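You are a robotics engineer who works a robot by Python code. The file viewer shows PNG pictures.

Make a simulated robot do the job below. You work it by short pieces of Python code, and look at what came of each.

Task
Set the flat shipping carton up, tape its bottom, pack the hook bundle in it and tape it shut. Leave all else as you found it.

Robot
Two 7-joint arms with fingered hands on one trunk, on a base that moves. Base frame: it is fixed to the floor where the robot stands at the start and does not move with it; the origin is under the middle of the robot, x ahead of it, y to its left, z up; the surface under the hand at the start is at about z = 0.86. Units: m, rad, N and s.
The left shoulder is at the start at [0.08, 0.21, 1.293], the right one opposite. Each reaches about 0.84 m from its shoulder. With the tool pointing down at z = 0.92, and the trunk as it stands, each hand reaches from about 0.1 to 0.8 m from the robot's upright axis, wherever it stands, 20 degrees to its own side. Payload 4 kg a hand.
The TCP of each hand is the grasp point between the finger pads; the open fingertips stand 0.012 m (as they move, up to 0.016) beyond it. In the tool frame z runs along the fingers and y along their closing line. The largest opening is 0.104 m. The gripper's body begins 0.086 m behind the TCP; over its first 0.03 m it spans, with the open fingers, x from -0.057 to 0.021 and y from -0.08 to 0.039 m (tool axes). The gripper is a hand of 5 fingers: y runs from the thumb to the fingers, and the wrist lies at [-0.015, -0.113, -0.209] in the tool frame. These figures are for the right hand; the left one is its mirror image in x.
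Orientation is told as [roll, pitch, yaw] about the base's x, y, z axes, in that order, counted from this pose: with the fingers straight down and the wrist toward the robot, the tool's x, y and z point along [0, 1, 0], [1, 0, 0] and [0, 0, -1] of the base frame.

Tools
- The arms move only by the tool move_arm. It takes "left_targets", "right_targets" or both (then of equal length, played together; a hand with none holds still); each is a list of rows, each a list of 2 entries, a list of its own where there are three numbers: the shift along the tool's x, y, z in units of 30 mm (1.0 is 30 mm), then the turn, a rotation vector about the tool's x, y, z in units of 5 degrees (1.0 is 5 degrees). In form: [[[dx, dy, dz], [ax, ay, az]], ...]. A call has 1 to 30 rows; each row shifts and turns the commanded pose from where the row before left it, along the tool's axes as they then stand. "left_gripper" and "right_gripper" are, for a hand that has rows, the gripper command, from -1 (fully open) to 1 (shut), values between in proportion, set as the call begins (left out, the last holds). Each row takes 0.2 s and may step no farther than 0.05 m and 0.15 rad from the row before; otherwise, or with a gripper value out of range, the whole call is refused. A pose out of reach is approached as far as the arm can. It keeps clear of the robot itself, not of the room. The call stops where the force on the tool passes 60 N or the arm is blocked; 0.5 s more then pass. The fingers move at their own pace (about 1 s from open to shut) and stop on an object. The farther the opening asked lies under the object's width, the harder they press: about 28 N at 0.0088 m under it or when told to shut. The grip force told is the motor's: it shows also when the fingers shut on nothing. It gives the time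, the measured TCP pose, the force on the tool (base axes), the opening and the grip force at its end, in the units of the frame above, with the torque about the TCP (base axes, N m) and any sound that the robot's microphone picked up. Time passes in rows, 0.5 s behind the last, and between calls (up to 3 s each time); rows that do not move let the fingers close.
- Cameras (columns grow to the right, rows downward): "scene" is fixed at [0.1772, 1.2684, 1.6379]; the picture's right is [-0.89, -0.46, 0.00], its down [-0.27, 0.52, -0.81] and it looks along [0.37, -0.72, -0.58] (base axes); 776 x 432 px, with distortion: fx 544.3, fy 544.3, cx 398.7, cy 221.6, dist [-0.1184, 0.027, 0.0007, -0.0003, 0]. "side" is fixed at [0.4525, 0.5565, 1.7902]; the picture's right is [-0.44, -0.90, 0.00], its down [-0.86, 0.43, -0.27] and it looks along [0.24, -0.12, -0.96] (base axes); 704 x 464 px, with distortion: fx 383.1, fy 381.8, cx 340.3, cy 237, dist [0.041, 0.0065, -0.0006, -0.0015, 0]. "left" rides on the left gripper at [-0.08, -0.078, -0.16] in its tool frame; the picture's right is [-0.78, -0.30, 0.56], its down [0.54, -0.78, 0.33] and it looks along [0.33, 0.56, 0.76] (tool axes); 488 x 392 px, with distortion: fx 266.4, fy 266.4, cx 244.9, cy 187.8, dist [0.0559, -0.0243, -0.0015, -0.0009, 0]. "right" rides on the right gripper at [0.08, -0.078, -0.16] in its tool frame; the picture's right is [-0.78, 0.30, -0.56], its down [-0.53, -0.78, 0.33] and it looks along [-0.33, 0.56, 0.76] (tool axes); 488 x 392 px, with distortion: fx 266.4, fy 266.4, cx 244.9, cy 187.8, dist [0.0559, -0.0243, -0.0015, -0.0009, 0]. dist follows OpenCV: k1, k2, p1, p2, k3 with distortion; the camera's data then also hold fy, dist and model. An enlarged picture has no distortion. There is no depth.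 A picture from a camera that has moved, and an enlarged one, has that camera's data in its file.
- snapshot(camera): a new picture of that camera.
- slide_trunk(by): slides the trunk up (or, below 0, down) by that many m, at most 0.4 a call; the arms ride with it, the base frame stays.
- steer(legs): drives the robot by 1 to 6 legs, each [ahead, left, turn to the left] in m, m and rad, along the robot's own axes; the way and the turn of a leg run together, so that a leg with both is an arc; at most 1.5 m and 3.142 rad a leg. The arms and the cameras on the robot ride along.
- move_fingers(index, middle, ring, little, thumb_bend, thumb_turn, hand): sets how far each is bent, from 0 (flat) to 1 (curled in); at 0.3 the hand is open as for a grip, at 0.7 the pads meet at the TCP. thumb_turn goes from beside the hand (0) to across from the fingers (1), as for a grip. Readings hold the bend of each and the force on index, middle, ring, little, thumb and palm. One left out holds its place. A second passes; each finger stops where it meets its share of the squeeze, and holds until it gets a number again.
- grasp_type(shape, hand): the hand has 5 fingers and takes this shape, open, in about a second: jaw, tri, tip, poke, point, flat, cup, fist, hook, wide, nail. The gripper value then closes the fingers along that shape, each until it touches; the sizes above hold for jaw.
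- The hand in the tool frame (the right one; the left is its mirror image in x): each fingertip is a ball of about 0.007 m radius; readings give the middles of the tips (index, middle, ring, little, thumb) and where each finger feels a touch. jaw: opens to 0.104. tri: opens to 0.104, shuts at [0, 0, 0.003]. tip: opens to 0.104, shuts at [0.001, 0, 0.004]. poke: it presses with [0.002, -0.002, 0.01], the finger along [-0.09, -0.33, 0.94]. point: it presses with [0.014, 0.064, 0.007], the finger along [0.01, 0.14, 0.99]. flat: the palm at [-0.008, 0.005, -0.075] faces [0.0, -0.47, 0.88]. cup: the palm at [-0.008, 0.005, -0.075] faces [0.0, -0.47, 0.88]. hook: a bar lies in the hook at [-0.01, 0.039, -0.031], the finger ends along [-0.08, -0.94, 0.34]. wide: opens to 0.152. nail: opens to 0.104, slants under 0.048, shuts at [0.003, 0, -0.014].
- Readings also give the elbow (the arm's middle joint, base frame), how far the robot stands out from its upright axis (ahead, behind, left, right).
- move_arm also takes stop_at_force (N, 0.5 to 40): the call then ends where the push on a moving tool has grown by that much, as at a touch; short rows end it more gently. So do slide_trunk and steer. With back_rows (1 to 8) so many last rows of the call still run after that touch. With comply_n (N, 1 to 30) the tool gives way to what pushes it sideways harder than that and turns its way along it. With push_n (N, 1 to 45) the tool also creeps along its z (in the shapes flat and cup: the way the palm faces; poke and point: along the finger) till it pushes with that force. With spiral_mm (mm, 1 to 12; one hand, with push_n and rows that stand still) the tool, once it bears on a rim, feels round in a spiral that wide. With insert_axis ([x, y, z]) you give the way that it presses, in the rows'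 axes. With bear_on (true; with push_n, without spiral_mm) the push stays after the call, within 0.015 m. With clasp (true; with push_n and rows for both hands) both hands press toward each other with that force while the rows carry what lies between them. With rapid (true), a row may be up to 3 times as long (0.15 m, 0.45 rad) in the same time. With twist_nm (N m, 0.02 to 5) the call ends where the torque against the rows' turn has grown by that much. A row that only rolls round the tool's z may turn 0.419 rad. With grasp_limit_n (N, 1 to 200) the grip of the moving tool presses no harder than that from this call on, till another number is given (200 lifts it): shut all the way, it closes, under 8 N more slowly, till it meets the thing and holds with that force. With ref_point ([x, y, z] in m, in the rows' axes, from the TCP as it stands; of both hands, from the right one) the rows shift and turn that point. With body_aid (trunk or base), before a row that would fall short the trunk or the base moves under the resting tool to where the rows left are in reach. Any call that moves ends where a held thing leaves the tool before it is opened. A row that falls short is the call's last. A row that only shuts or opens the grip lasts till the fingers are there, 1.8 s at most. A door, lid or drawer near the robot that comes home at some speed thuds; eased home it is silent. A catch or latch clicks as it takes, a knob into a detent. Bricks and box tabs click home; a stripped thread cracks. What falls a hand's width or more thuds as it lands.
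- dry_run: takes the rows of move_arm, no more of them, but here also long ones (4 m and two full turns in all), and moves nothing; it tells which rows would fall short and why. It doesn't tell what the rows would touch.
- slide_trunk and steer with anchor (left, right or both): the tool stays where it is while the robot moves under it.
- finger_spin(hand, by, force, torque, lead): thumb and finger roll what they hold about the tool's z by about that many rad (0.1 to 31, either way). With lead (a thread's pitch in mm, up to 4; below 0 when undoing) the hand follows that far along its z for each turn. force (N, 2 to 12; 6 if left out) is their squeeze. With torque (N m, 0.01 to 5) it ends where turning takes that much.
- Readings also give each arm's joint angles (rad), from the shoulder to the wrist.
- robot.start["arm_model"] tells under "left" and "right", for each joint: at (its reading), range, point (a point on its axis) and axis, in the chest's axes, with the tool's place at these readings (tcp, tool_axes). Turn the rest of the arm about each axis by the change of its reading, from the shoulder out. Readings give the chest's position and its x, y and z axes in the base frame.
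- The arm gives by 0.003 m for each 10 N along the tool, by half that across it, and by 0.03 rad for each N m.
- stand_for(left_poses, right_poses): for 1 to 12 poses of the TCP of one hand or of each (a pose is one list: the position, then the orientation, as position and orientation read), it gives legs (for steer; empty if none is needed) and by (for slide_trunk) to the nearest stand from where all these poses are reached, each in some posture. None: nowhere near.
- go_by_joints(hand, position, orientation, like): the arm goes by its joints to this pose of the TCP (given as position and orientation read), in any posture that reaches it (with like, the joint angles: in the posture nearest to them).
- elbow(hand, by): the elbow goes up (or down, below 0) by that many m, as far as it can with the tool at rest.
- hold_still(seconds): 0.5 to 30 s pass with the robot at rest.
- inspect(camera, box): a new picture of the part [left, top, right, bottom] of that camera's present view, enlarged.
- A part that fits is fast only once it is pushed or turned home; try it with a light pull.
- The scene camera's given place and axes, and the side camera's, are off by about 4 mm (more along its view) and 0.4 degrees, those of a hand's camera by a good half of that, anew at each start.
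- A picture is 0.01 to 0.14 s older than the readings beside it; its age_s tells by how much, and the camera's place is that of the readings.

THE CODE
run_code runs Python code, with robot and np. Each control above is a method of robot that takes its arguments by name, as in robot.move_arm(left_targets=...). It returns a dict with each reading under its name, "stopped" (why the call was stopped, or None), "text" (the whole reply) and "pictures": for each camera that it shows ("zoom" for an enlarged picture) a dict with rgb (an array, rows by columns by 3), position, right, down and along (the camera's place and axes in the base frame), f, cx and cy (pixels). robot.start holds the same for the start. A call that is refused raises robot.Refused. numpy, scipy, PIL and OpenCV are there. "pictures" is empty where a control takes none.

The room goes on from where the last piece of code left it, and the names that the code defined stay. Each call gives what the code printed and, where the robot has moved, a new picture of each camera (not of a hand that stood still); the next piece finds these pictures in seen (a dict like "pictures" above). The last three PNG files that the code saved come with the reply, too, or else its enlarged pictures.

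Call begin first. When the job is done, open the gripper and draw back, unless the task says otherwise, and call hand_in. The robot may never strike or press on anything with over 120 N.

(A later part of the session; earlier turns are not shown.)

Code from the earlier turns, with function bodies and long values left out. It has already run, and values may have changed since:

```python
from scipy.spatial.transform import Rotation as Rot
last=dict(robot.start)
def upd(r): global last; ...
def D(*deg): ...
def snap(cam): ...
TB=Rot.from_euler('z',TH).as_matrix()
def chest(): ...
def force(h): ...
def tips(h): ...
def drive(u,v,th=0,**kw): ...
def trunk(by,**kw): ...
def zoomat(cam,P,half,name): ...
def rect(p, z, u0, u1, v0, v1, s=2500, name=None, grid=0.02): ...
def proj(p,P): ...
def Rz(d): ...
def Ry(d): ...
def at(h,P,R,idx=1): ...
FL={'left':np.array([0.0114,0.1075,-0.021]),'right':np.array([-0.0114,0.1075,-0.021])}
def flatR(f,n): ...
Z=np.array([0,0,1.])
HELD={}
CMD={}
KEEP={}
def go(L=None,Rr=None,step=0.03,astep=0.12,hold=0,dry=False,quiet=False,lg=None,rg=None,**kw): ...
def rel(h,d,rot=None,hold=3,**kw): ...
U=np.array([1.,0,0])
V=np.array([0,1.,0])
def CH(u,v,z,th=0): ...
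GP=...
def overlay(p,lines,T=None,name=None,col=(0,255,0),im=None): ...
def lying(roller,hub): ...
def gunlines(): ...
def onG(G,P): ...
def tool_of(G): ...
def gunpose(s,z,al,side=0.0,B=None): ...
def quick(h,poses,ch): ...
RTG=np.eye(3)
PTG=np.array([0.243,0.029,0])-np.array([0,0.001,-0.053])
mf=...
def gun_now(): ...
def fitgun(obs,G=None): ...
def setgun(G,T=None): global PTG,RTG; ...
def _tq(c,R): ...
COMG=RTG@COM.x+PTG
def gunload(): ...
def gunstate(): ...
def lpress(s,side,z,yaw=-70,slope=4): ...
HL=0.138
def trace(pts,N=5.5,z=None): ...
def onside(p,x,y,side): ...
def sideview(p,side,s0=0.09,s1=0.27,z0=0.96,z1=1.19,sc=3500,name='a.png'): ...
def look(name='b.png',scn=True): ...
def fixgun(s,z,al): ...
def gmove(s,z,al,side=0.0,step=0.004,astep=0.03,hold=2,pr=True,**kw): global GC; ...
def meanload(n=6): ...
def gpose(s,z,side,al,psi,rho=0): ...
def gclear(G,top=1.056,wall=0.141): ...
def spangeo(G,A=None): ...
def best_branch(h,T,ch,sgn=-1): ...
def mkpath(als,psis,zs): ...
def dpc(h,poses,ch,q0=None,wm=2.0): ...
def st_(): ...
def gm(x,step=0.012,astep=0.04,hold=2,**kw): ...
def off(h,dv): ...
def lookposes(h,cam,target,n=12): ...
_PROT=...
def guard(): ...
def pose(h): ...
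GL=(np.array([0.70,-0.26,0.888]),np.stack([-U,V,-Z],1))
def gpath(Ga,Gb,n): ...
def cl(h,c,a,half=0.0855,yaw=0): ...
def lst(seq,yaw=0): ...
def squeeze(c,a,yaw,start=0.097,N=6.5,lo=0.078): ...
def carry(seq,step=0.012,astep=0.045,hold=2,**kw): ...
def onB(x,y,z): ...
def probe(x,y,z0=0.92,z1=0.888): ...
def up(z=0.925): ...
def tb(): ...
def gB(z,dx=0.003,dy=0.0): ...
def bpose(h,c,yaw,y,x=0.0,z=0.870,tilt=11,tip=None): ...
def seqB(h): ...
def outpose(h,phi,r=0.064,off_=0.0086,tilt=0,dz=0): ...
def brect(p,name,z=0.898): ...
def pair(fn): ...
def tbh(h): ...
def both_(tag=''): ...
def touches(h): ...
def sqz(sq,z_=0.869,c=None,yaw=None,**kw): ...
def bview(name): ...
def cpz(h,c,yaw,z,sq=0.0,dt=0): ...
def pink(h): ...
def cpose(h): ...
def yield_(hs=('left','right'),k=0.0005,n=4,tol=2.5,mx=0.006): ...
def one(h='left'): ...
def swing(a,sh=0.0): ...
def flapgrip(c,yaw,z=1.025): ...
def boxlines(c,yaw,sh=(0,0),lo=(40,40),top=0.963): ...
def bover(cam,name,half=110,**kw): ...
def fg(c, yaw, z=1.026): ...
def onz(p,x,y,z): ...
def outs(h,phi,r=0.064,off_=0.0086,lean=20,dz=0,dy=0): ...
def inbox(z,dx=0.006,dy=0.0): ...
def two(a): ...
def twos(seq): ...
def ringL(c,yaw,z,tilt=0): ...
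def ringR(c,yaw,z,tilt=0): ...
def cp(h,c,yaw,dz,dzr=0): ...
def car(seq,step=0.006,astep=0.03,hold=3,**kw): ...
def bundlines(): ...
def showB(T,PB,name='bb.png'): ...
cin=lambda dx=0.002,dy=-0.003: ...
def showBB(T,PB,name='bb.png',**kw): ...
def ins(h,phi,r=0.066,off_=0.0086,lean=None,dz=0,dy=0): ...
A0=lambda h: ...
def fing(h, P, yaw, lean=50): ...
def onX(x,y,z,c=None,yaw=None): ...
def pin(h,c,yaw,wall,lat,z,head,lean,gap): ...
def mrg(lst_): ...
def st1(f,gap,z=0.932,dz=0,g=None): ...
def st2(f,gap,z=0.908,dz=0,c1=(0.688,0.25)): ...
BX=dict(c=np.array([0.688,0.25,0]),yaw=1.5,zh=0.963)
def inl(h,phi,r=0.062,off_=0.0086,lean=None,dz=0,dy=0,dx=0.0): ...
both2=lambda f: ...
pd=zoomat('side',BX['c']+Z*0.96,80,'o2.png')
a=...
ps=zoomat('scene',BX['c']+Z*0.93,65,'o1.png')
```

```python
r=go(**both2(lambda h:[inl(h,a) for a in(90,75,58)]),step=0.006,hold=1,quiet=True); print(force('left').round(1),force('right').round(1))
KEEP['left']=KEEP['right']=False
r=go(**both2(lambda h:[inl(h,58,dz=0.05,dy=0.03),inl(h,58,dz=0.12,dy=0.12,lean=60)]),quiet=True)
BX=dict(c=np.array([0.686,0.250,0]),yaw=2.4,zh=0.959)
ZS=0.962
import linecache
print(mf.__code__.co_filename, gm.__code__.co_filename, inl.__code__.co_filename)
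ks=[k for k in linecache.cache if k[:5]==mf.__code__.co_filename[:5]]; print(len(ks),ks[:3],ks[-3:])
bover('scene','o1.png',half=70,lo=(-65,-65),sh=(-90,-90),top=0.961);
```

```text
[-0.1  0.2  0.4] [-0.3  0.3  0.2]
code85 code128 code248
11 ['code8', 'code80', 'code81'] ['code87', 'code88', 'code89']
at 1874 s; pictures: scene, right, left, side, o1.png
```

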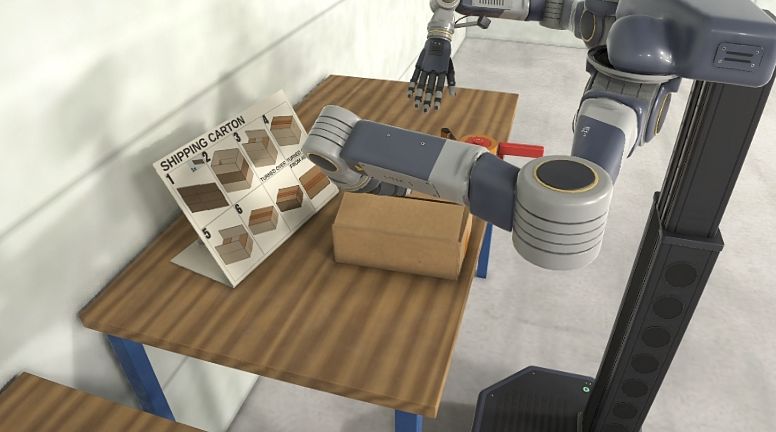

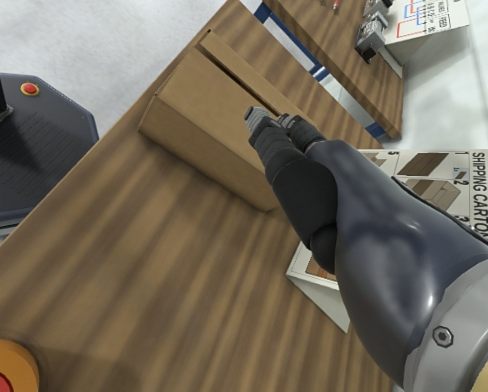

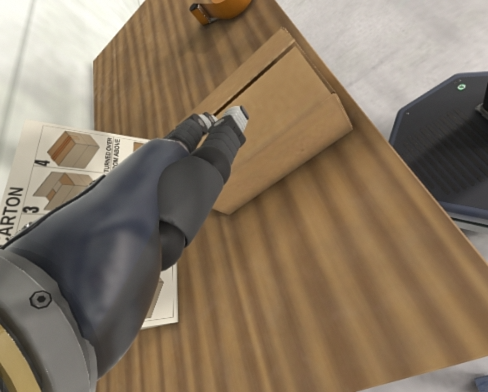

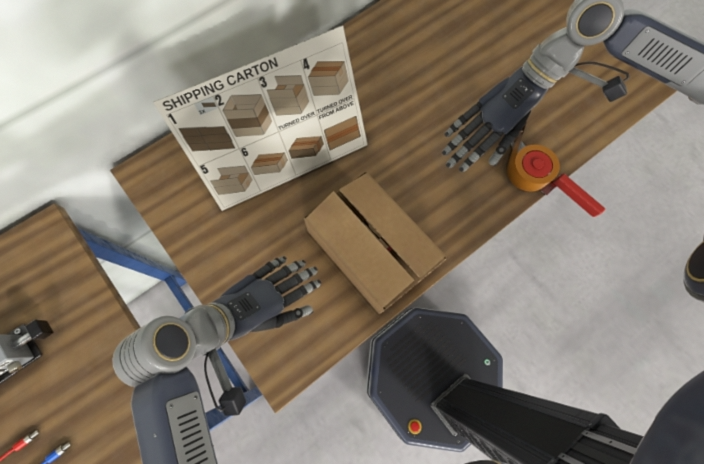

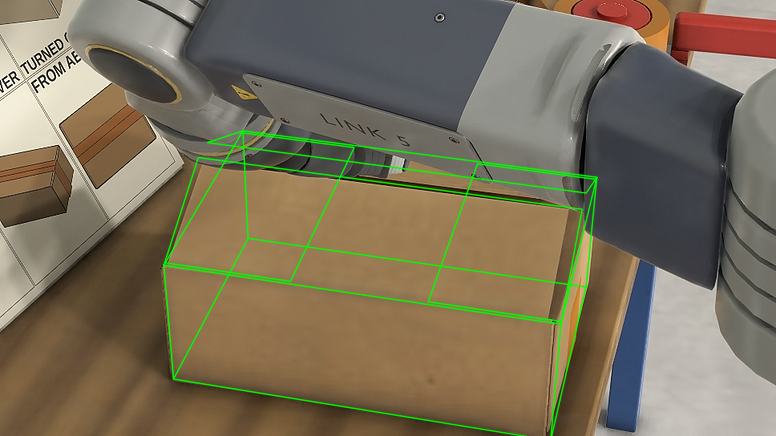

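```python
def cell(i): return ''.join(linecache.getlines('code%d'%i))
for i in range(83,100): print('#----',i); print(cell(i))
```

```text
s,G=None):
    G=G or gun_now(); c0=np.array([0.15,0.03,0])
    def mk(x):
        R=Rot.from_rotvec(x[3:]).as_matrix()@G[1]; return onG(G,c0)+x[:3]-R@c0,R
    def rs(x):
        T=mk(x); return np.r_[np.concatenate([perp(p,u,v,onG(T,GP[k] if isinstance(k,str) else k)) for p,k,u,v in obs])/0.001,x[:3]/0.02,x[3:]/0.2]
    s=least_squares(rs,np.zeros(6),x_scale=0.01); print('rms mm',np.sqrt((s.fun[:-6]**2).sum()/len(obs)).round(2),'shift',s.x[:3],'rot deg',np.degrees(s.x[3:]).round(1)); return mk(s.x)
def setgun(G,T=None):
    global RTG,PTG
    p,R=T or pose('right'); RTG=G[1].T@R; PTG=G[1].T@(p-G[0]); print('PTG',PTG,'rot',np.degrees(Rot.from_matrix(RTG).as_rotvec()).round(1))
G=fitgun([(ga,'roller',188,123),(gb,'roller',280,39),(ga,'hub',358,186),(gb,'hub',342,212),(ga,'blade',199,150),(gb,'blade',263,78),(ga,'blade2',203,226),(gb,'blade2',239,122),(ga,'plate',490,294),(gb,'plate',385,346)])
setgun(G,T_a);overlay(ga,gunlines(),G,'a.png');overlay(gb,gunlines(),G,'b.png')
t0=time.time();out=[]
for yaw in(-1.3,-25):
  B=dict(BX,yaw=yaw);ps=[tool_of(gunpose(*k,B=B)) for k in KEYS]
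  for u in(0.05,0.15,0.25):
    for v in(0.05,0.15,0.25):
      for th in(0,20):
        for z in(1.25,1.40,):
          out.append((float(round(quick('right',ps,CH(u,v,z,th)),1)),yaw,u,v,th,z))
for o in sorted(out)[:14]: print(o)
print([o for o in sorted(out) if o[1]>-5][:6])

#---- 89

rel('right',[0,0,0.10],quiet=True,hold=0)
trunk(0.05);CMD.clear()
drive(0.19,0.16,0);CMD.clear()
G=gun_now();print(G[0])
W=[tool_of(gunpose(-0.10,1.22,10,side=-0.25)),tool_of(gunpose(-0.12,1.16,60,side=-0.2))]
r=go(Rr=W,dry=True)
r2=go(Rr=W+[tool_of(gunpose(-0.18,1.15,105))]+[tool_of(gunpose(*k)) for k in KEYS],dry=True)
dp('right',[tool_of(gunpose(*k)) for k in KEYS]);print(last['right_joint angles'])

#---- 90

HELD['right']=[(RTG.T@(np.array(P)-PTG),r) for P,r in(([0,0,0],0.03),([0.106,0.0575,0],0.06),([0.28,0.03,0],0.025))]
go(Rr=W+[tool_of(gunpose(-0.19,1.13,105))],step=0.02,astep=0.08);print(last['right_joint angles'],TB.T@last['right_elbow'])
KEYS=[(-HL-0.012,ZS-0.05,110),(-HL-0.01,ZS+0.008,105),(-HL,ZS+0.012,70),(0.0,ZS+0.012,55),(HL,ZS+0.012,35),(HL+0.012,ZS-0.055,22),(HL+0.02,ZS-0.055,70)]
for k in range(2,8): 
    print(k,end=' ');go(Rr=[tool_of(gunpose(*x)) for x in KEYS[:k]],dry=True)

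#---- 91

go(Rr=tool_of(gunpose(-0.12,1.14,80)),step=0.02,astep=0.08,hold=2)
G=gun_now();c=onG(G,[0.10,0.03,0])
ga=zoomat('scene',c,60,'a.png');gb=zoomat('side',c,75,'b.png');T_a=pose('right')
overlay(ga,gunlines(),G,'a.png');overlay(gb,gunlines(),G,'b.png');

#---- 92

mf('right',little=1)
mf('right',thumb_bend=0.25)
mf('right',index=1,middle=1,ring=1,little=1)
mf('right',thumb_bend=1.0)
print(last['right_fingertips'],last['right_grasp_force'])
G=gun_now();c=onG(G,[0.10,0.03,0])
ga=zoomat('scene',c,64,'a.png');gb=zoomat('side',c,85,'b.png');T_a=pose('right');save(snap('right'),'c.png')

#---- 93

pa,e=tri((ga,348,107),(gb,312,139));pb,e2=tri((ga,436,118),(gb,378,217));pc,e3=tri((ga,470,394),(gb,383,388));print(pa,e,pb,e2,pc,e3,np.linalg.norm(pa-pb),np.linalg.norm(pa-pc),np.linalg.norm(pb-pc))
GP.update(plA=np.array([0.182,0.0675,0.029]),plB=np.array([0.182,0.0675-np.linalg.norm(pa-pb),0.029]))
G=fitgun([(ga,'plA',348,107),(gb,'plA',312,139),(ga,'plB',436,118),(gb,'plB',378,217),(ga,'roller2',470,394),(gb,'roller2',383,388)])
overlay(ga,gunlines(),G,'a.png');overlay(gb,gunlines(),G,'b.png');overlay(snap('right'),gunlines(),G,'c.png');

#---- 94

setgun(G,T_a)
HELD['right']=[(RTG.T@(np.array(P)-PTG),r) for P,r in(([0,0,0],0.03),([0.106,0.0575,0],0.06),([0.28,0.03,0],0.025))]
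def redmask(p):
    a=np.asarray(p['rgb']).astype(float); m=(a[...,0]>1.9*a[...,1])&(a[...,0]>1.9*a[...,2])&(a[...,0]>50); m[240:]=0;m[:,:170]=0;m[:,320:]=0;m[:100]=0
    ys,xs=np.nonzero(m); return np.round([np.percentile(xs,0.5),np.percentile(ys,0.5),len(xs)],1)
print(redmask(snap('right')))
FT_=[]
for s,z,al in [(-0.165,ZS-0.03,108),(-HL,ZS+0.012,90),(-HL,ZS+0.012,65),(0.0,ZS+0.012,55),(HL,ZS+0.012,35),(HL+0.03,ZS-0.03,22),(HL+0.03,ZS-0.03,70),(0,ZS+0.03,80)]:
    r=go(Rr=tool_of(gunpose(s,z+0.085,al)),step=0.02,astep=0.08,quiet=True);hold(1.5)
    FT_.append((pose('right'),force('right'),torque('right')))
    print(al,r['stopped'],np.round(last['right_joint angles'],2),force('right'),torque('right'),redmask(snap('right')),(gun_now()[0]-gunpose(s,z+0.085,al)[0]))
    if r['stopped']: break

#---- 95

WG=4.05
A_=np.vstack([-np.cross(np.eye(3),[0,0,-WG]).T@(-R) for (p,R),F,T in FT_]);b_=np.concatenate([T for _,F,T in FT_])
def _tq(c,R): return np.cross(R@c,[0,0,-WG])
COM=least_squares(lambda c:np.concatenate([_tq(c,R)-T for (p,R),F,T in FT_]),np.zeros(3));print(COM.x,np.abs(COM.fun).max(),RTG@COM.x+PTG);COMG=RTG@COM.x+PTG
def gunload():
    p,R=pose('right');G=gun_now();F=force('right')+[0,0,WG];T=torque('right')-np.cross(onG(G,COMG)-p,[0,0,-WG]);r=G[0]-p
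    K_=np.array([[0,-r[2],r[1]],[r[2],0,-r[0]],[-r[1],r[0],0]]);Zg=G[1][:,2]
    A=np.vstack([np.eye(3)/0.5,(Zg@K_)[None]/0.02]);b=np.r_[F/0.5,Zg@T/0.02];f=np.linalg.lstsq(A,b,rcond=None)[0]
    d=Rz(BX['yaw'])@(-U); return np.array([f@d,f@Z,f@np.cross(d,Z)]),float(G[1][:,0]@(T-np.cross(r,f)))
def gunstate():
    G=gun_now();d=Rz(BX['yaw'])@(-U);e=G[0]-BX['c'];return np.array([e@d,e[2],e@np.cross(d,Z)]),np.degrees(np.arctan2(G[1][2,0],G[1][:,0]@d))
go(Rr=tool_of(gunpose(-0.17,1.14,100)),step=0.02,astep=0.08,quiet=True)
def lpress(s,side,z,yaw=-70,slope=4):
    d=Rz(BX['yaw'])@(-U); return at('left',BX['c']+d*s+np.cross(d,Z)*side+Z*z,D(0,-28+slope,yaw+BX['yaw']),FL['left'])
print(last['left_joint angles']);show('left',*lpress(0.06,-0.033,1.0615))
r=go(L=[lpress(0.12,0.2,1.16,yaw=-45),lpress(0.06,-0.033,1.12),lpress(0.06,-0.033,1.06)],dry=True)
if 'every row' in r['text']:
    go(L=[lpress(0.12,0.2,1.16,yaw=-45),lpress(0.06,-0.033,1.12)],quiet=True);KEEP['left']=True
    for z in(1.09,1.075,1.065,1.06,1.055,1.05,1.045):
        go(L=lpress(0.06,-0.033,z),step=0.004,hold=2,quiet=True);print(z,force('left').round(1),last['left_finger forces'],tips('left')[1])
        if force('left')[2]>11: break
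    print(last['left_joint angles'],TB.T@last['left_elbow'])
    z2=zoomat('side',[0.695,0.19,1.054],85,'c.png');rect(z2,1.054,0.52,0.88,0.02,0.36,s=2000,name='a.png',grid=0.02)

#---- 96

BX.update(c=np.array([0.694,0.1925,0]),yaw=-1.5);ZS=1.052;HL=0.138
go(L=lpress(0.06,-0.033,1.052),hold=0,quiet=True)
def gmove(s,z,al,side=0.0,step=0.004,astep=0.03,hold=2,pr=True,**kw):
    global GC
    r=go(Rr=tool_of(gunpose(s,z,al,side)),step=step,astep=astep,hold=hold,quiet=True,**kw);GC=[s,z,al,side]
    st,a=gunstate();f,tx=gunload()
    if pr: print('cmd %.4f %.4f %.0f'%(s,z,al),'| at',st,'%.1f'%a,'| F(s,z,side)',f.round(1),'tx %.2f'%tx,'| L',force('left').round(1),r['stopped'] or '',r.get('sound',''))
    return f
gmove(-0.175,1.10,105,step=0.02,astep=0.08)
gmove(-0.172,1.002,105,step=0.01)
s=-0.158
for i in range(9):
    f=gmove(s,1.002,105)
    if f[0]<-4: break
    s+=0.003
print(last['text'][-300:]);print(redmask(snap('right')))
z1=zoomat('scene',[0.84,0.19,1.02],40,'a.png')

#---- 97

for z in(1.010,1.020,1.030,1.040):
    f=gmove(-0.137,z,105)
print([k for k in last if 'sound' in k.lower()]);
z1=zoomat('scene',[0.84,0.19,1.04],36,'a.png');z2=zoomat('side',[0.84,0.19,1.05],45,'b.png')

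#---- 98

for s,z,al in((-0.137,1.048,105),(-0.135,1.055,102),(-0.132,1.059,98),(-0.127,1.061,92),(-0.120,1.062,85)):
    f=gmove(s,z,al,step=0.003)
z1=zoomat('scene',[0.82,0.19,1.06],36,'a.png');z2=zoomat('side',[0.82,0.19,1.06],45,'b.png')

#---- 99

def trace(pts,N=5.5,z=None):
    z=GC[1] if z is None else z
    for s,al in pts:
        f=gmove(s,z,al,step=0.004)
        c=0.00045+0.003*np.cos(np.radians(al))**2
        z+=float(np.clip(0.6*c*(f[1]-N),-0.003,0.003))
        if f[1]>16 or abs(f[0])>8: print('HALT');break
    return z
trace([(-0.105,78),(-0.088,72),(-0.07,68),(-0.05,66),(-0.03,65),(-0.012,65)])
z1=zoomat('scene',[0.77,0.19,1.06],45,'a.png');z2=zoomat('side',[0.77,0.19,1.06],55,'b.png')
at 1874 s; pictures: none, as the robot has not moved
```

```python
print(tips('left').min(0),tips('right').min(0),COMG)
_PROT['d']=d=Rz(BX['yaw'])@(-U); _PROT['sd']=sd=np.cross(d,Z)
drive(0.04,-0.03,0); CMD.clear()
upd(robot.grasp_type(shape='jaw',hand='right'))
r=go(Rr=(np.array([0.40,-0.23,1.10]),D(0,0,90)),rg=-1,grasp_limit_n=200)
print(last['right_joint angles'])
GLn=(np.array([0.702,-0.26,0.888]),GL[1])
p1=zoomat('scene',onG(GLn,[0.14,0.03,0]),40,'a.png'); overlay(p1,gunlines(),GLn,'a.png')
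p3=zoomat('side',onG(GLn,[0.14,0.03,0]),60,'c.png'); overlay(p3,gunlines(),GLn,'c.png')
p2=snap('right'); overlay(p2,gunlines(),GLn,'b.png');
```

```text
[0.6253 0.4156 1.1232] [0.6357 0.0342 1.125 ] [ 0.1209  0.0481 -0.0006]
base [ 0.0454 -0.0271  0.002 ] None
R p [ 0.3991 -0.2293  1.0987] o [-0.2  0.2 90. ] F [-0.4 -0.4  0.6] T [ 0.02 -0.05  0.01] w 0.0981 g 0.1 ff [0.0, 0.0, 0.0, 0.0, 0.0, 0.1]
stops so far 8, the hardest at 60 N
[1.325, 1.356, -1.536, 1.93, 1.915, -1.316, -1.018]
at 1879 s; pictures: scene, right, left, side, a.png, c.png, b.png
```

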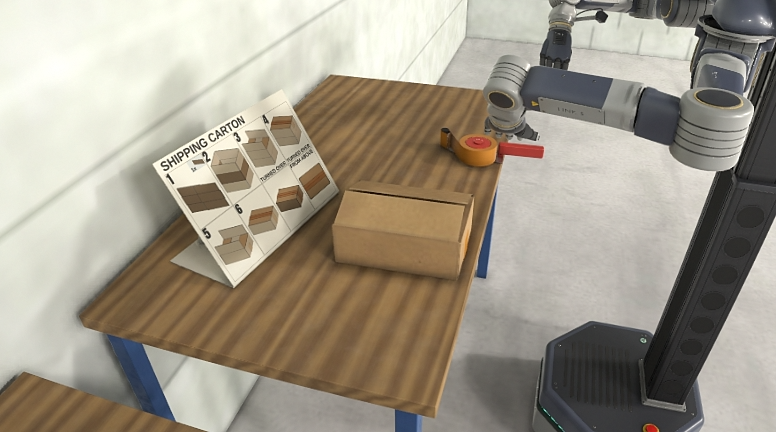

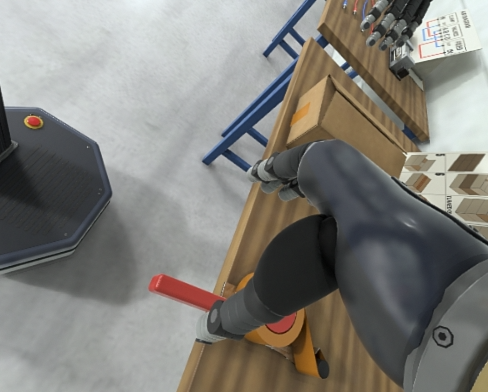

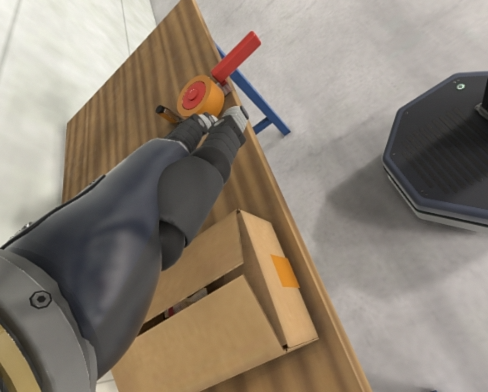

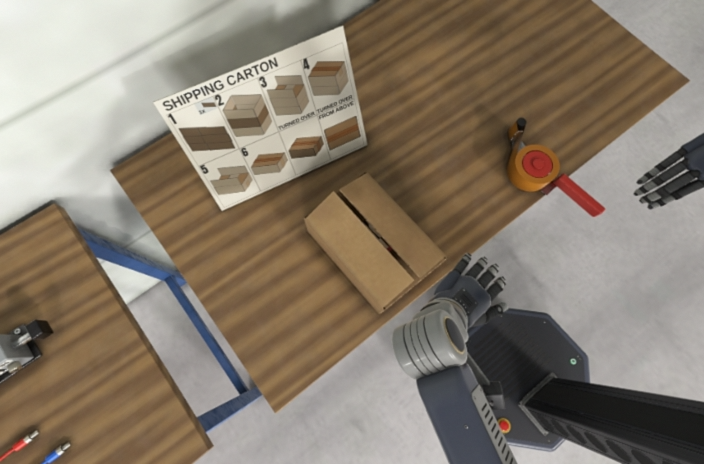

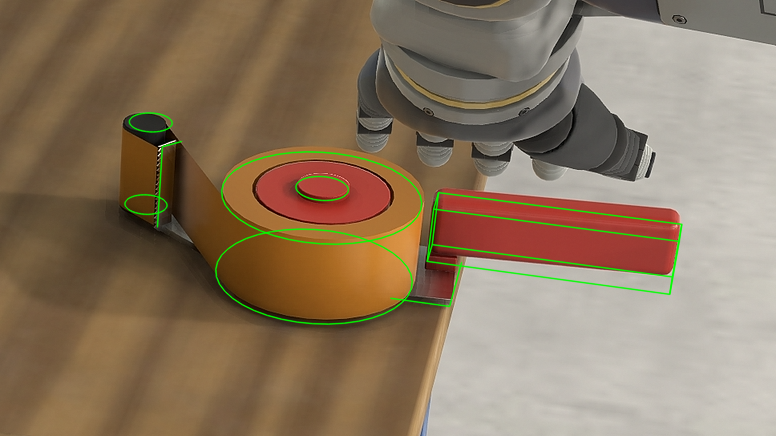

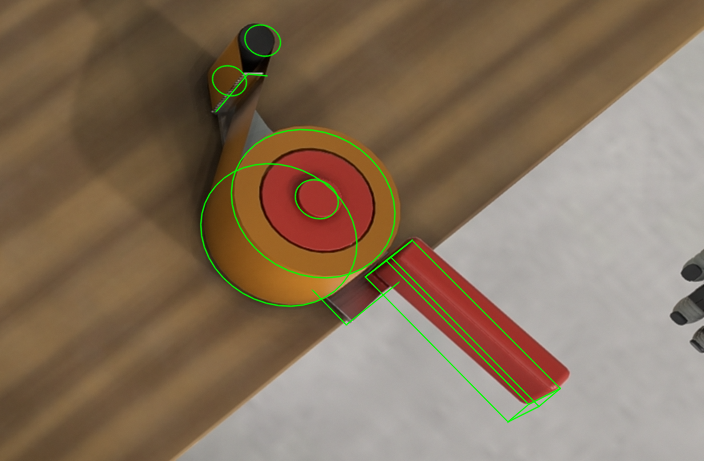

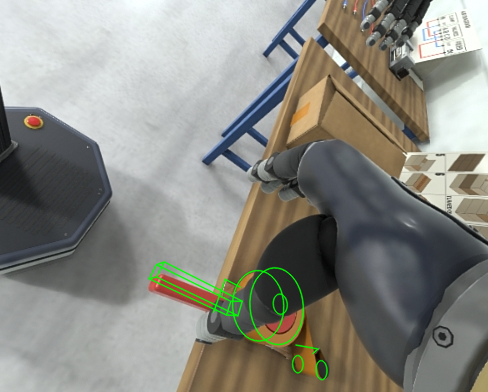

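```python
hub=onz(p3,317,198,0.917);rol=onz(p3,258,40,0.9145);G2=lying(rol[:2],hub[:2]);print(G2)
print('handle end top',onz(p3,559,386,0.904),onz(p3,404,250,0.904),onz(p1,678,215,0.904),onG(G2,[0.295,0.029,-0.016]))
RTG_old,PTG_old=RTG.copy(),PTG.copy()
RTG=np.eye(3);PTG=np.array([0.243,0.026,0.053])
pg,Rg=tool_of(G2); print(pg)
r=go(Rr=[(pg+0.2*Z,Rg),(pg,Rg)],dry=True)
if 'every row' in r['text']:
    go(Rr=[(pg+0.2*Z,Rg),(pg+0.10*Z,Rg)],quiet=True)
    r=go(Rr=(pg+0.04*Z,Rg),step=0.008,stop_at_force=3,quiet=True)
    if not r['stopped']: r=go(Rr=(pg,Rg),step=0.004,stop_at_force=3)
    print(r['stopped'],last['right_joint angles'],tips('right'))
```

```text
(array([ 0.7037, -0.2576,  0.888 ]), array([[-0.9996, -0.0285, -0.    ],
       [-0.0285,  0.9996, -0.    ],
       [ 0.    ,  0.    , -1.    ]]))
handle end top [ 0.4082 -0.2415  0.904 ] [ 0.535  -0.2315  0.904 ] [ 0.4094 -0.2509  0.904 ] [ 0.408 -0.237  0.904]
[ 0.4601 -0.2386  0.835 ]
['every row is in reach']
R p [ 0.4596 -0.2386  0.8355] o [-0.3  0.3 91.6] F [ 1.  -1.3 -0.4] T [-0.02  0.02  0.01] w 0.0981 g 0.0 ff [0.0, 0.1, 0.0, 0.1, 0.0, 0.0]
stops so far 8, the hardest at 60 N
None [1.098, 0.895, -1.813, 1.21, 1.679, -1.065, -1.597] [[ 0.4519 -0.1805  0.8327]
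 [ 0.4684 -0.1791  0.8313]
 [ 0.4863 -0.1774  0.8358]
 [ 0.4998 -0.1797  0.8547]
 [ 0.4614 -0.2979  0.8343]]
at 1886 s; pictures: scene, right, side
```

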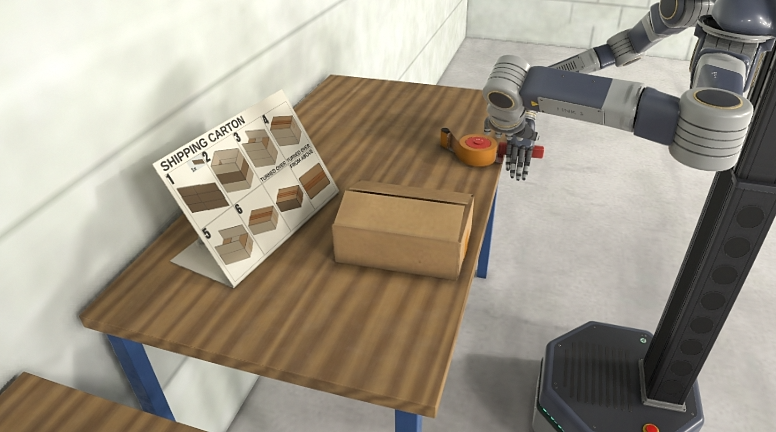

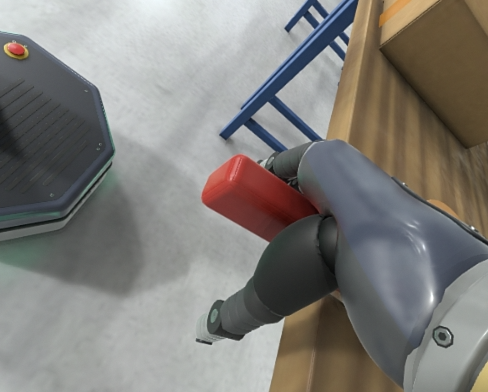

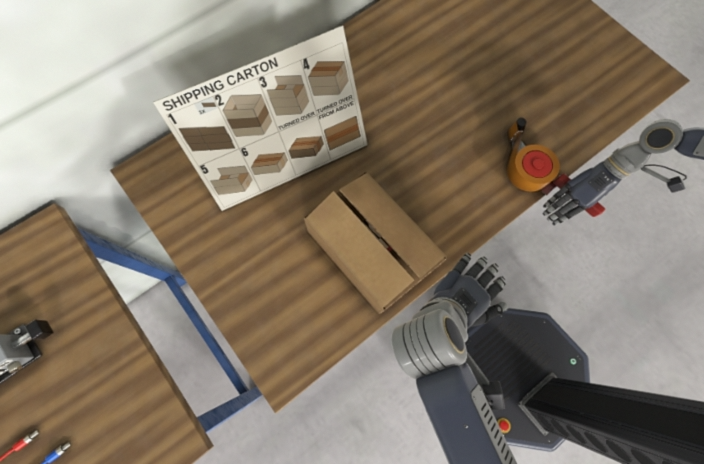

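```python
mf('right',index=0.6,middle=0.6,ring=0.6,little=0.6,thumb_bend=0.5,thumb_turn=1)
mf('right',index=0.72,middle=0.72,ring=0.72,little=0.72,thumb_bend=0.58)
mf('right',index=1,middle=1,ring=1,little=1);print(last['right_fingertips'])
mf('right',thumb_bend=1.0);print(last['right_fingertips'],last['right_grasp_force'])
mf('right',index=1,middle=1,ring=1,little=1)
p1=zoomat('scene',onG(G2,[0.14,0.03,0]),40,'a.png'); overlay(p1,gunlines(),G2,'a.png')
p3=zoomat('side',onG(G2,[0.14,0.03,0]),60,'c.png'); overlay(p3,gunlines(),G2,'c.png');
```

```text
[0.55, 0.6, 0.6, 0.56, 0.52, 1.0] [0.1, 0.0, 0.0, 0.1, 0.0, 0.0] [ 0.6  0.8 -0.4] [ 0.01 -0.   -0.03] None
[0.72, 0.72, 0.72, 0.72, 0.58, 1.0] [0.0, 0.0, 0.0, 0.0, 0.0, 0.0] [0.3 0.1 1.1] [-0.02 -0.03  0.  ] None
[0.79, 0.85, 0.87, 0.85, 0.59, 1.0] [0.1, 0.0, 0.0, 3.5, 1.6, 0.3] [-0.   0.3 -0.5] [0.04 0.14 0.08] None
[[0.0044, -0.0135, -0.0115], [-0.0098, -0.0208, -0.0262], [-0.0218, -0.0261, -0.0319], [-0.0328, -0.0212, -0.0365], [-0.0009, -0.0286, 0.0035]]
[0.84, 0.92, 0.91, 0.86, 0.39, 1.0] [0.0, 0.8, 11.4, 0.8, 1.6, 6.5] [ 1.  -0.6  0.9] [ 0.09  0.25 -0.1 ] None
[[0.0039, -0.0141, -0.0238], [-0.01, -0.0178, -0.0434], [-0.0234, -0.0227, -0.045], [-0.0321, -0.0207, -0.0386], [0.0084, -0.0213, 0.0053]] 10.4
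[0.85, 0.93, 0.91, 0.87, 0.4, 1.0] [0.0, 4.6, 10.4, 0.0, 4.5, 12.3] [-0.1  0.   0. ] [ 0.08  0.2  -0.07] None
at 1895 s; pictures: scene, right, side, a.png, c.png
```

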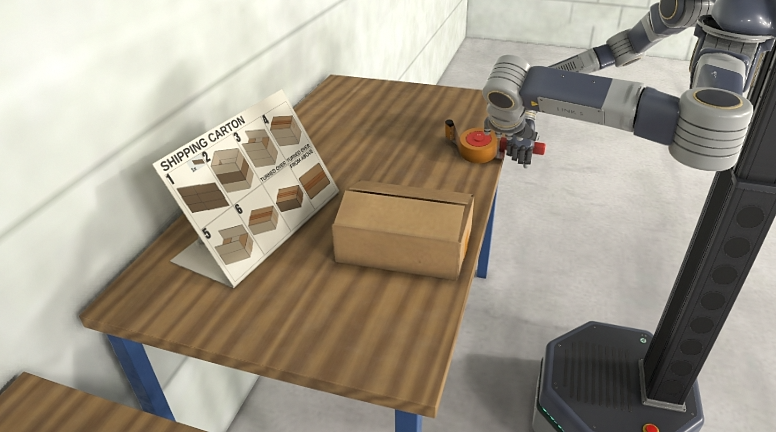

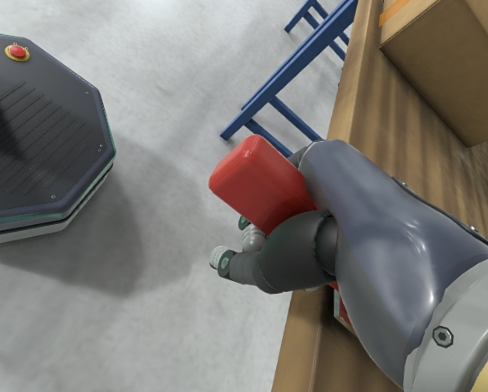

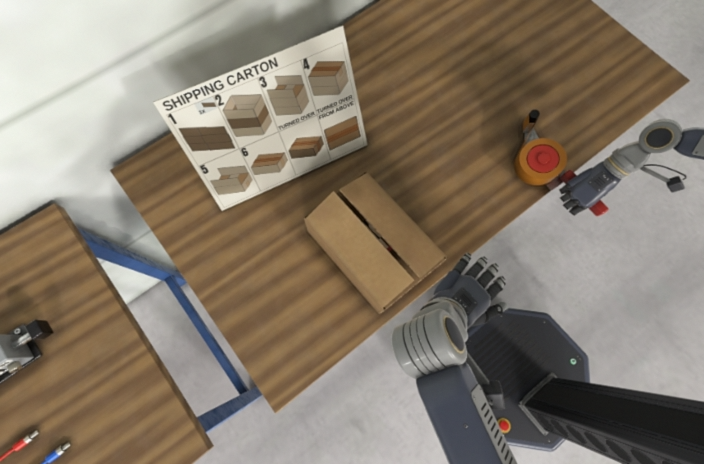

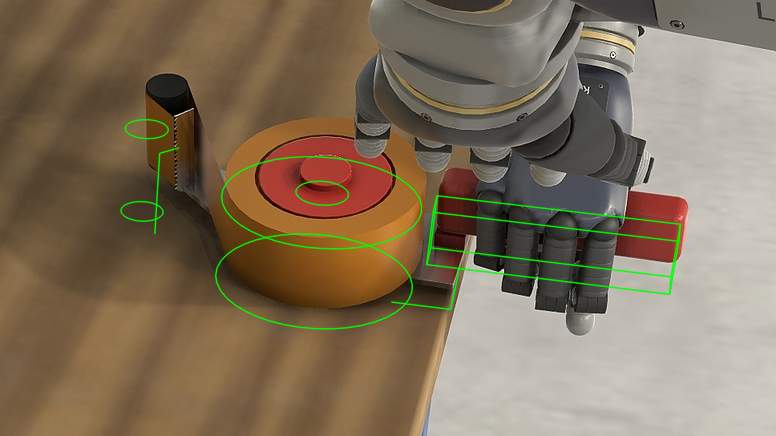

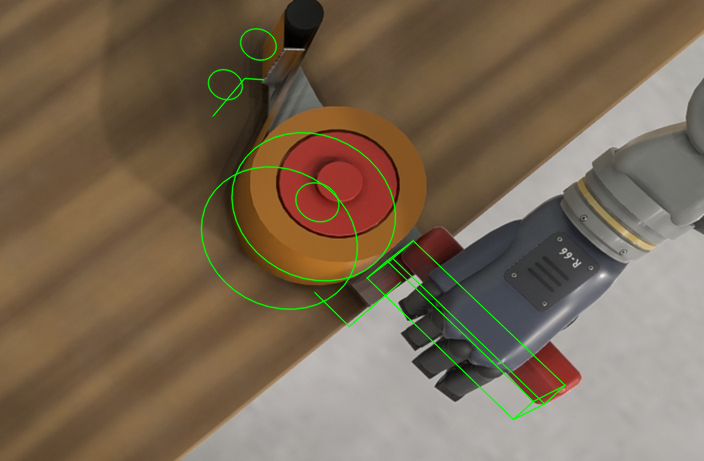

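```python
KEEP['right']=True;CMD['right']=pose('right')
rel('right',[0.0,0,0.03],step=0.008)
rel('right',[0.05,0,0.10],step=0.015)
print(last['right_bend'],last['right_finger forces'])
RTG=Rot.from_rotvec(np.radians([0,0,-10])).as_matrix(); PTG=np.array([0.245,0.03,0.06])
G=gun_now();c=onG(G,[0.13,0.03,0])
ga=zoomat('scene',c,42,'a.png');gb=zoomat('side',c,62,'b.png');T_a=pose('right')
```

```text
R p [ 0.4585 -0.2378  0.8658] o [-0.1  0.1 91.6] F [-0.2 -0.6 -5.2] T [-0.08  0.54 -0.01] w 0.0239 g 22.1 ff [0.0, 4.4, 11.3, 5.0, 9.4, 13.9]
stops so far 8, the hardest at 60 N
R p [ 0.5078 -0.2366  0.9656] o [-0.1  0.1 91.6] F [ 0.2 -0.4 -4.1] T [-0.04  0.52  0.01] w 0.024 g 21.9 ff [0.1, 4.4, 11.1, 5.3, 9.8, 14.1]
stops so far 8, the hardest at 60 N
[0.88, 0.93, 0.91, 0.86, 0.4, 1.0] [0.1, 4.4, 11.1, 5.3, 9.8, 14.1]
at 1899 s; pictures: scene, right, side, a.png, b.png
```

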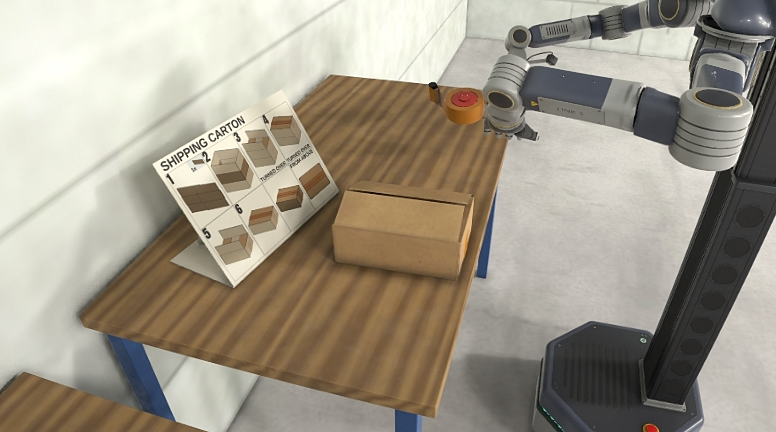

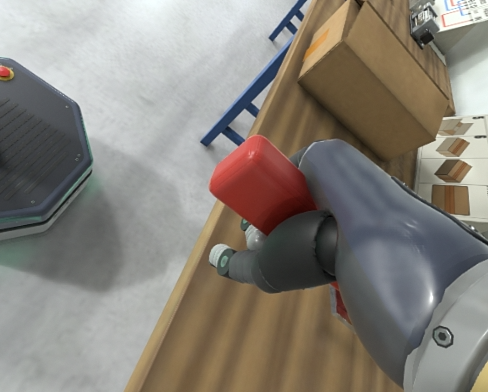

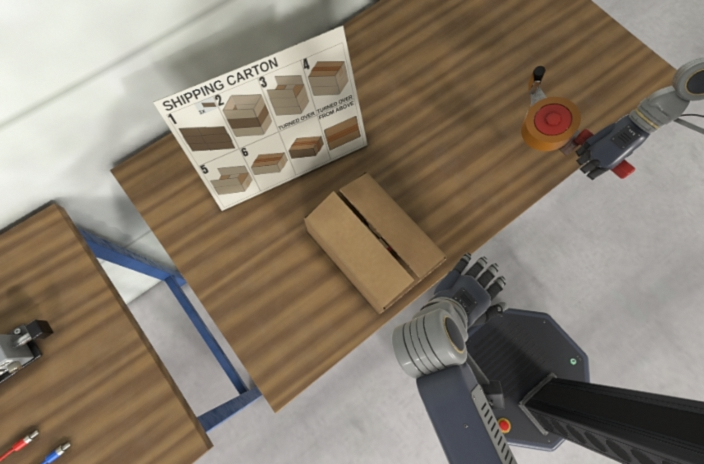

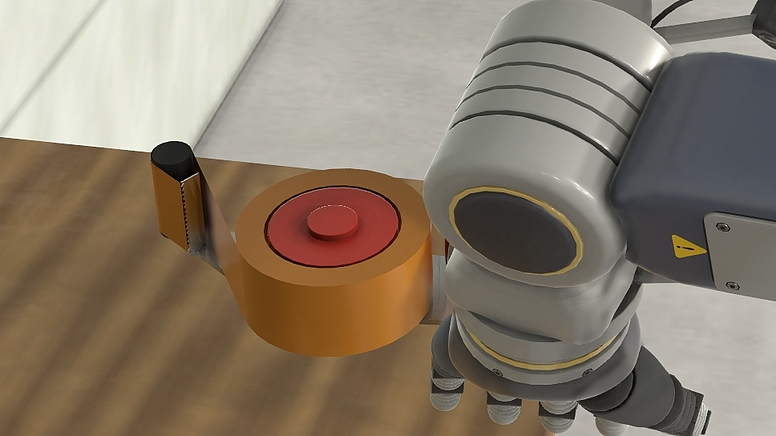

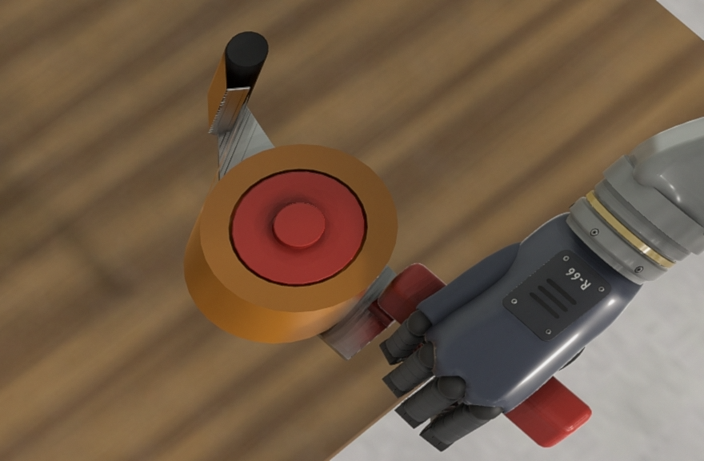

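```python
G=fitgun([(ga,'roller',172,153),(gb,'roller',247,50),(ga,'hub',332,219),(gb,'hub',300,224),(ga,'blade',181,181),(gb,'blade',227,90),(ga,'blade2',188,251),(gb,'blade2',209,133),(gb,'plate',347,357)])
setgun(G,T_a);overlay(ga,gunlines(),G,'a.png');overlay(gb,gunlines(),G,'b.png')
print('old',PTG_old,np.degrees(Rot.from_matrix(RTG_old).as_rotvec()).round(1))
KEYS=[(-HL-0.02,ZS-0.05,102),(-HL,ZS+0.008,100),(-0.105,ZS+0.01,78),(-0.02,ZS+0.01,65),(0.13,ZS+0.01,40),(HL+0.012,ZS-0.004,23),(HL,ZS-0.05,22)]
ps_=[tool_of(gunpose(*k)) for k in KEYS]
LP=[lpress(0.06,-0.033,ZS),lpress(0.03,0.054,ZS,yaw=-80,slope=12)]
out=[]
for u in(0.12,0.19,0.25):
    for v in(0.15,0.22,0.30):
        for z in(1.22,1.30,1.38):
            ch=CH(u,v,z,0); out.append((round(float(quick('right',ps_,ch)),1),round(float(quick('left',LP,ch)),1),u,v,z))
for o in sorted(out,key=lambda o:o[0]+o[1])[:10]: print(o)
```

```text
rms mm 0.99 shift [-0.0024  0.0073 -0.0001] rot deg [-13.3   5.4   6.8]
PTG [0.2371 0.049  0.0638] rot [-13.6  -4.6  -3.2]
old [0.2502 0.0297 0.0643] [ -5.4   6.7 -27.5]
(4.7, 1.0, 0.19, 0.22, 1.22)
(4.7, 1.4, 0.25, 0.22, 1.22)
(5.4, 1.3, 0.25, 0.15, 1.22)
(5.7, 1.1, 0.25, 0.22, 1.3)
(6.1, 1.2, 0.25, 0.15, 1.3)
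(6.8, 0.7, 0.19, 0.3, 1.22)
(6.7, 0.9, 0.19, 0.15, 1.22)
(7.1, 1.0, 0.19, 0.22, 1.3)
(6.8, 1.3, 0.25, 0.3, 1.3)
(7.5, 0.9, 0.19, 0.15, 1.3)
at 1899 s; pictures: a.png, b.png
```

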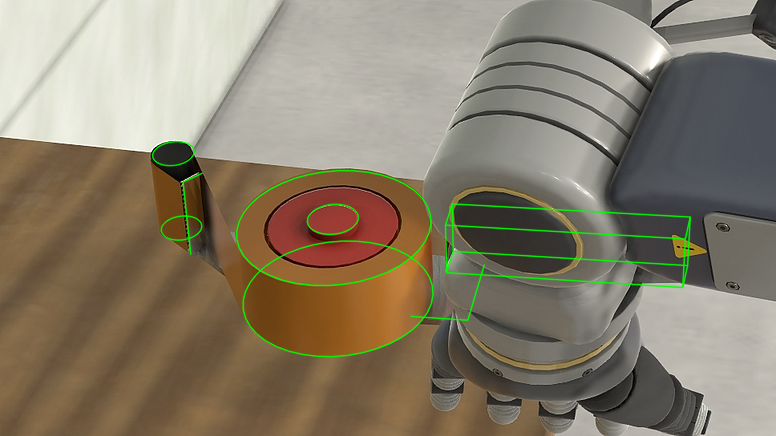

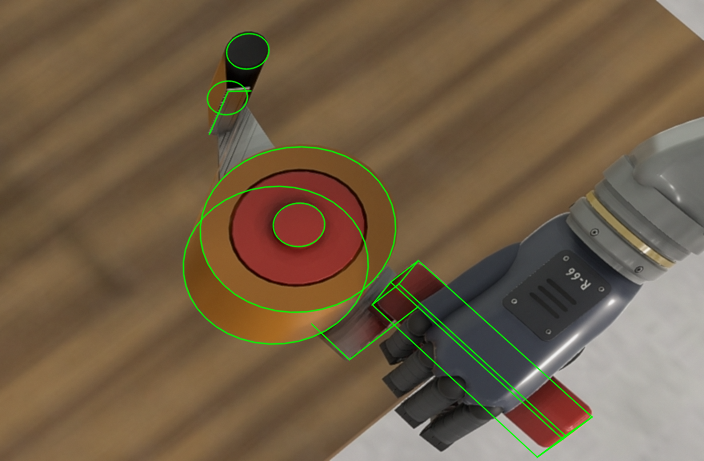

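```python
HELD['right']=[(RTG.T@(np.array(P)-PTG),r) for P,r in(([0,0,0],0.03),([0.106,0.0575,0],0.06),([0.28,0.03,0],0.025))]
def gworld(P,al,psi=0):
    p,R=gpose(0,0,0,al,psi); return np.array(P,float),R
Ga=gun_now(); Gm=gworld((0.70,-0.24,1.10),15); Gb=gworld((0.62,-0.22,1.02),75)
WP=[tool_of(g) for g in gpath(Ga,Gm,4)+gpath(Gm,Gb,3)]
c_,Q_=dpc('right',[pose('right')]+WP,chest(),np.array(last['right_joint angles'])); print(c_,None if Q_ is None else Q_.round(2))
r=go(Rr=WP,dry=True)
if 'every row' in r['text']:
    r=go(Rr=WP,step=0.02,astep=0.08,hold=1); print(last['right_joint angles'],(TB.T@last['right_elbow']).round(2))
```

```text
7.959803202492323 [[ 0.99  1.03 -1.49  1.32  1.66 -1.34 -1.36]
 [ 1.06  0.87 -1.31  1.3   1.92 -1.44 -1.45]
 [ 1.08  0.71 -1.16  1.26  2.17 -1.53 -1.46]
 [ 1.06  0.52 -1.    1.26  2.41 -1.57 -1.42]
 [ 0.95  0.32 -0.79  1.29  2.64 -1.54 -1.36]
 [ 1.08  0.26 -0.86  1.57  2.43 -1.16 -0.93]
 [ 1.02  0.34 -0.83  1.7   2.12 -0.87 -0.41]
 [ 0.97  0.56 -0.92  1.67  1.81 -0.67  0.17]]
['every row is in reach']
R p [ 0.6017 -0.1551  1.2617] o [ 89.2 -18.9 -11.9] F [ 0.2 -0.5 -3.5] T [ 0.31  0.02 -0.05] w 0.0334 g 30.4 ff [10.5, 3.7, 7.9, 0.0, 15.9, 22.3]
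stops so far 8, the hardest at 60 N
[1.136, 0.688, -1.189, 1.696, 2.032, -0.529, 0.077] [ 0.18 -0.41  1.1 ]
at 1909 s; pictures: scene, right, side
```

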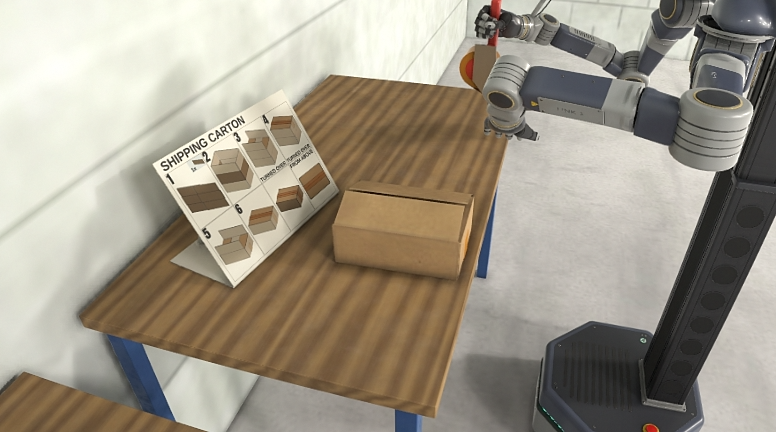

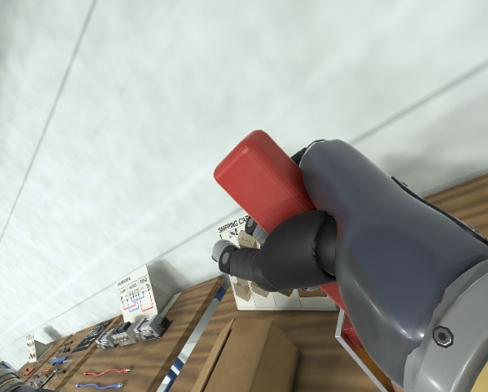

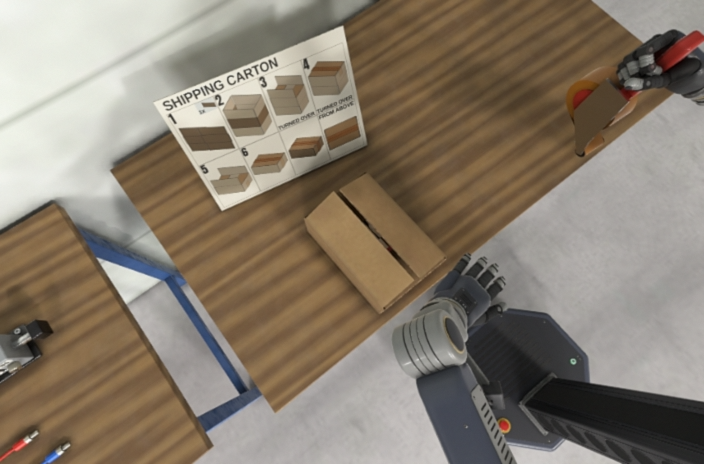

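```python
CMD.clear()
r=drive(0.20,0.22,0); print(last['stops so far']); CMD.clear()
print(gun_now()[0],pose('left')[0],tips('left').min(0))
if not r['stopped']:
    r=go(L=off('left',(-0.06,0.05,0.04)),Rr=off('right',(-0.03,0.0,0.05)),quiet=True)
    trunk(-0.07); CMD.clear()
    mf('right',little=1)
    mf('right',thumb_bend=0.25)
    mf('right',index=1,middle=1,ring=1,little=1)
    mf('right',thumb_bend=1.0)
    print(last['right_fingertips'],last['right_grasp_force'])
    G=gun_now();c=onG(G,[0.12,0.03,0])
    ga=zoomat('scene',c,64,'a.png');gb=zoomat('side',c,85,'b.png');T_a=pose('right')
    for p_ in (ga,gb): print({k:proj(p_,onG(G,GP[k]))[0].round(0) for k in ('roller2','blade2','blade','plA','plB','hend')})
```

```text
base [ 0.1911  0.2207 -0.001 ] None
8, the hardest at 60 N
[0.7713 0.0282 1.0212] [0.6284 0.5117 1.1061] [0.5894 0.4056 1.1222]
chest [0.1967 0.2199 1.2687] None
[0.93, 0.93, 0.92, 0.9, 0.4, 1.0] [10.6, 4.0, 11.2, 10.2, 16.5, 29.6] [-0.1  0.2 -4.6] [ 0.35 -0.03  0.02] None
[0.93, 0.93, 0.92, 0.9, 0.35, 0.89] [9.8, 1.9, 10.1, 9.7, 0.0, 26.3] [-0.3  0.1 -3.5] [ 0.29 -0.02  0.01] None
[0.93, 0.94, 0.92, 0.9, 0.33, 0.87] [9.4, 5.8, 13.0, 12.1, 0.1, 34.7] [-0.4 -0.1 -4.3] [ 0.3   0.   -0.01] None
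[0.93, 0.94, 0.92, 0.9, 0.85, 0.88] [25.7, 6.4, 13.7, 13.2, 16.1, 51.3] [ 0.   0.5 -4.2] [0.33 0.02 0.  ] None
[[0.0041, -0.0103, -0.0456], [-0.0094, -0.0152, -0.0463], [-0.0236, -0.0193, -0.0484], [-0.0345, -0.0183, -0.0495], [0.013, 0.0159, -0.0186]] 62.9
{'roller2': array([376., 393.]), 'blade2': array([350., 370.]), 'blade': array([365., 341.]), 'plA': array([353., 141.]), 'plB': array([431., 169.]), 'hend': array([462., -12.])}
{'roller2': array([289., 324.]), 'blade2': array([277., 297.]), 'blade': array([321., 263.]), 'plA': array([334., 176.]), 'plB': array([385., 245.]), 'hend': array([501., 124.])}
at 1920 s; pictures: scene, right, left, side, a.png, b.png
```

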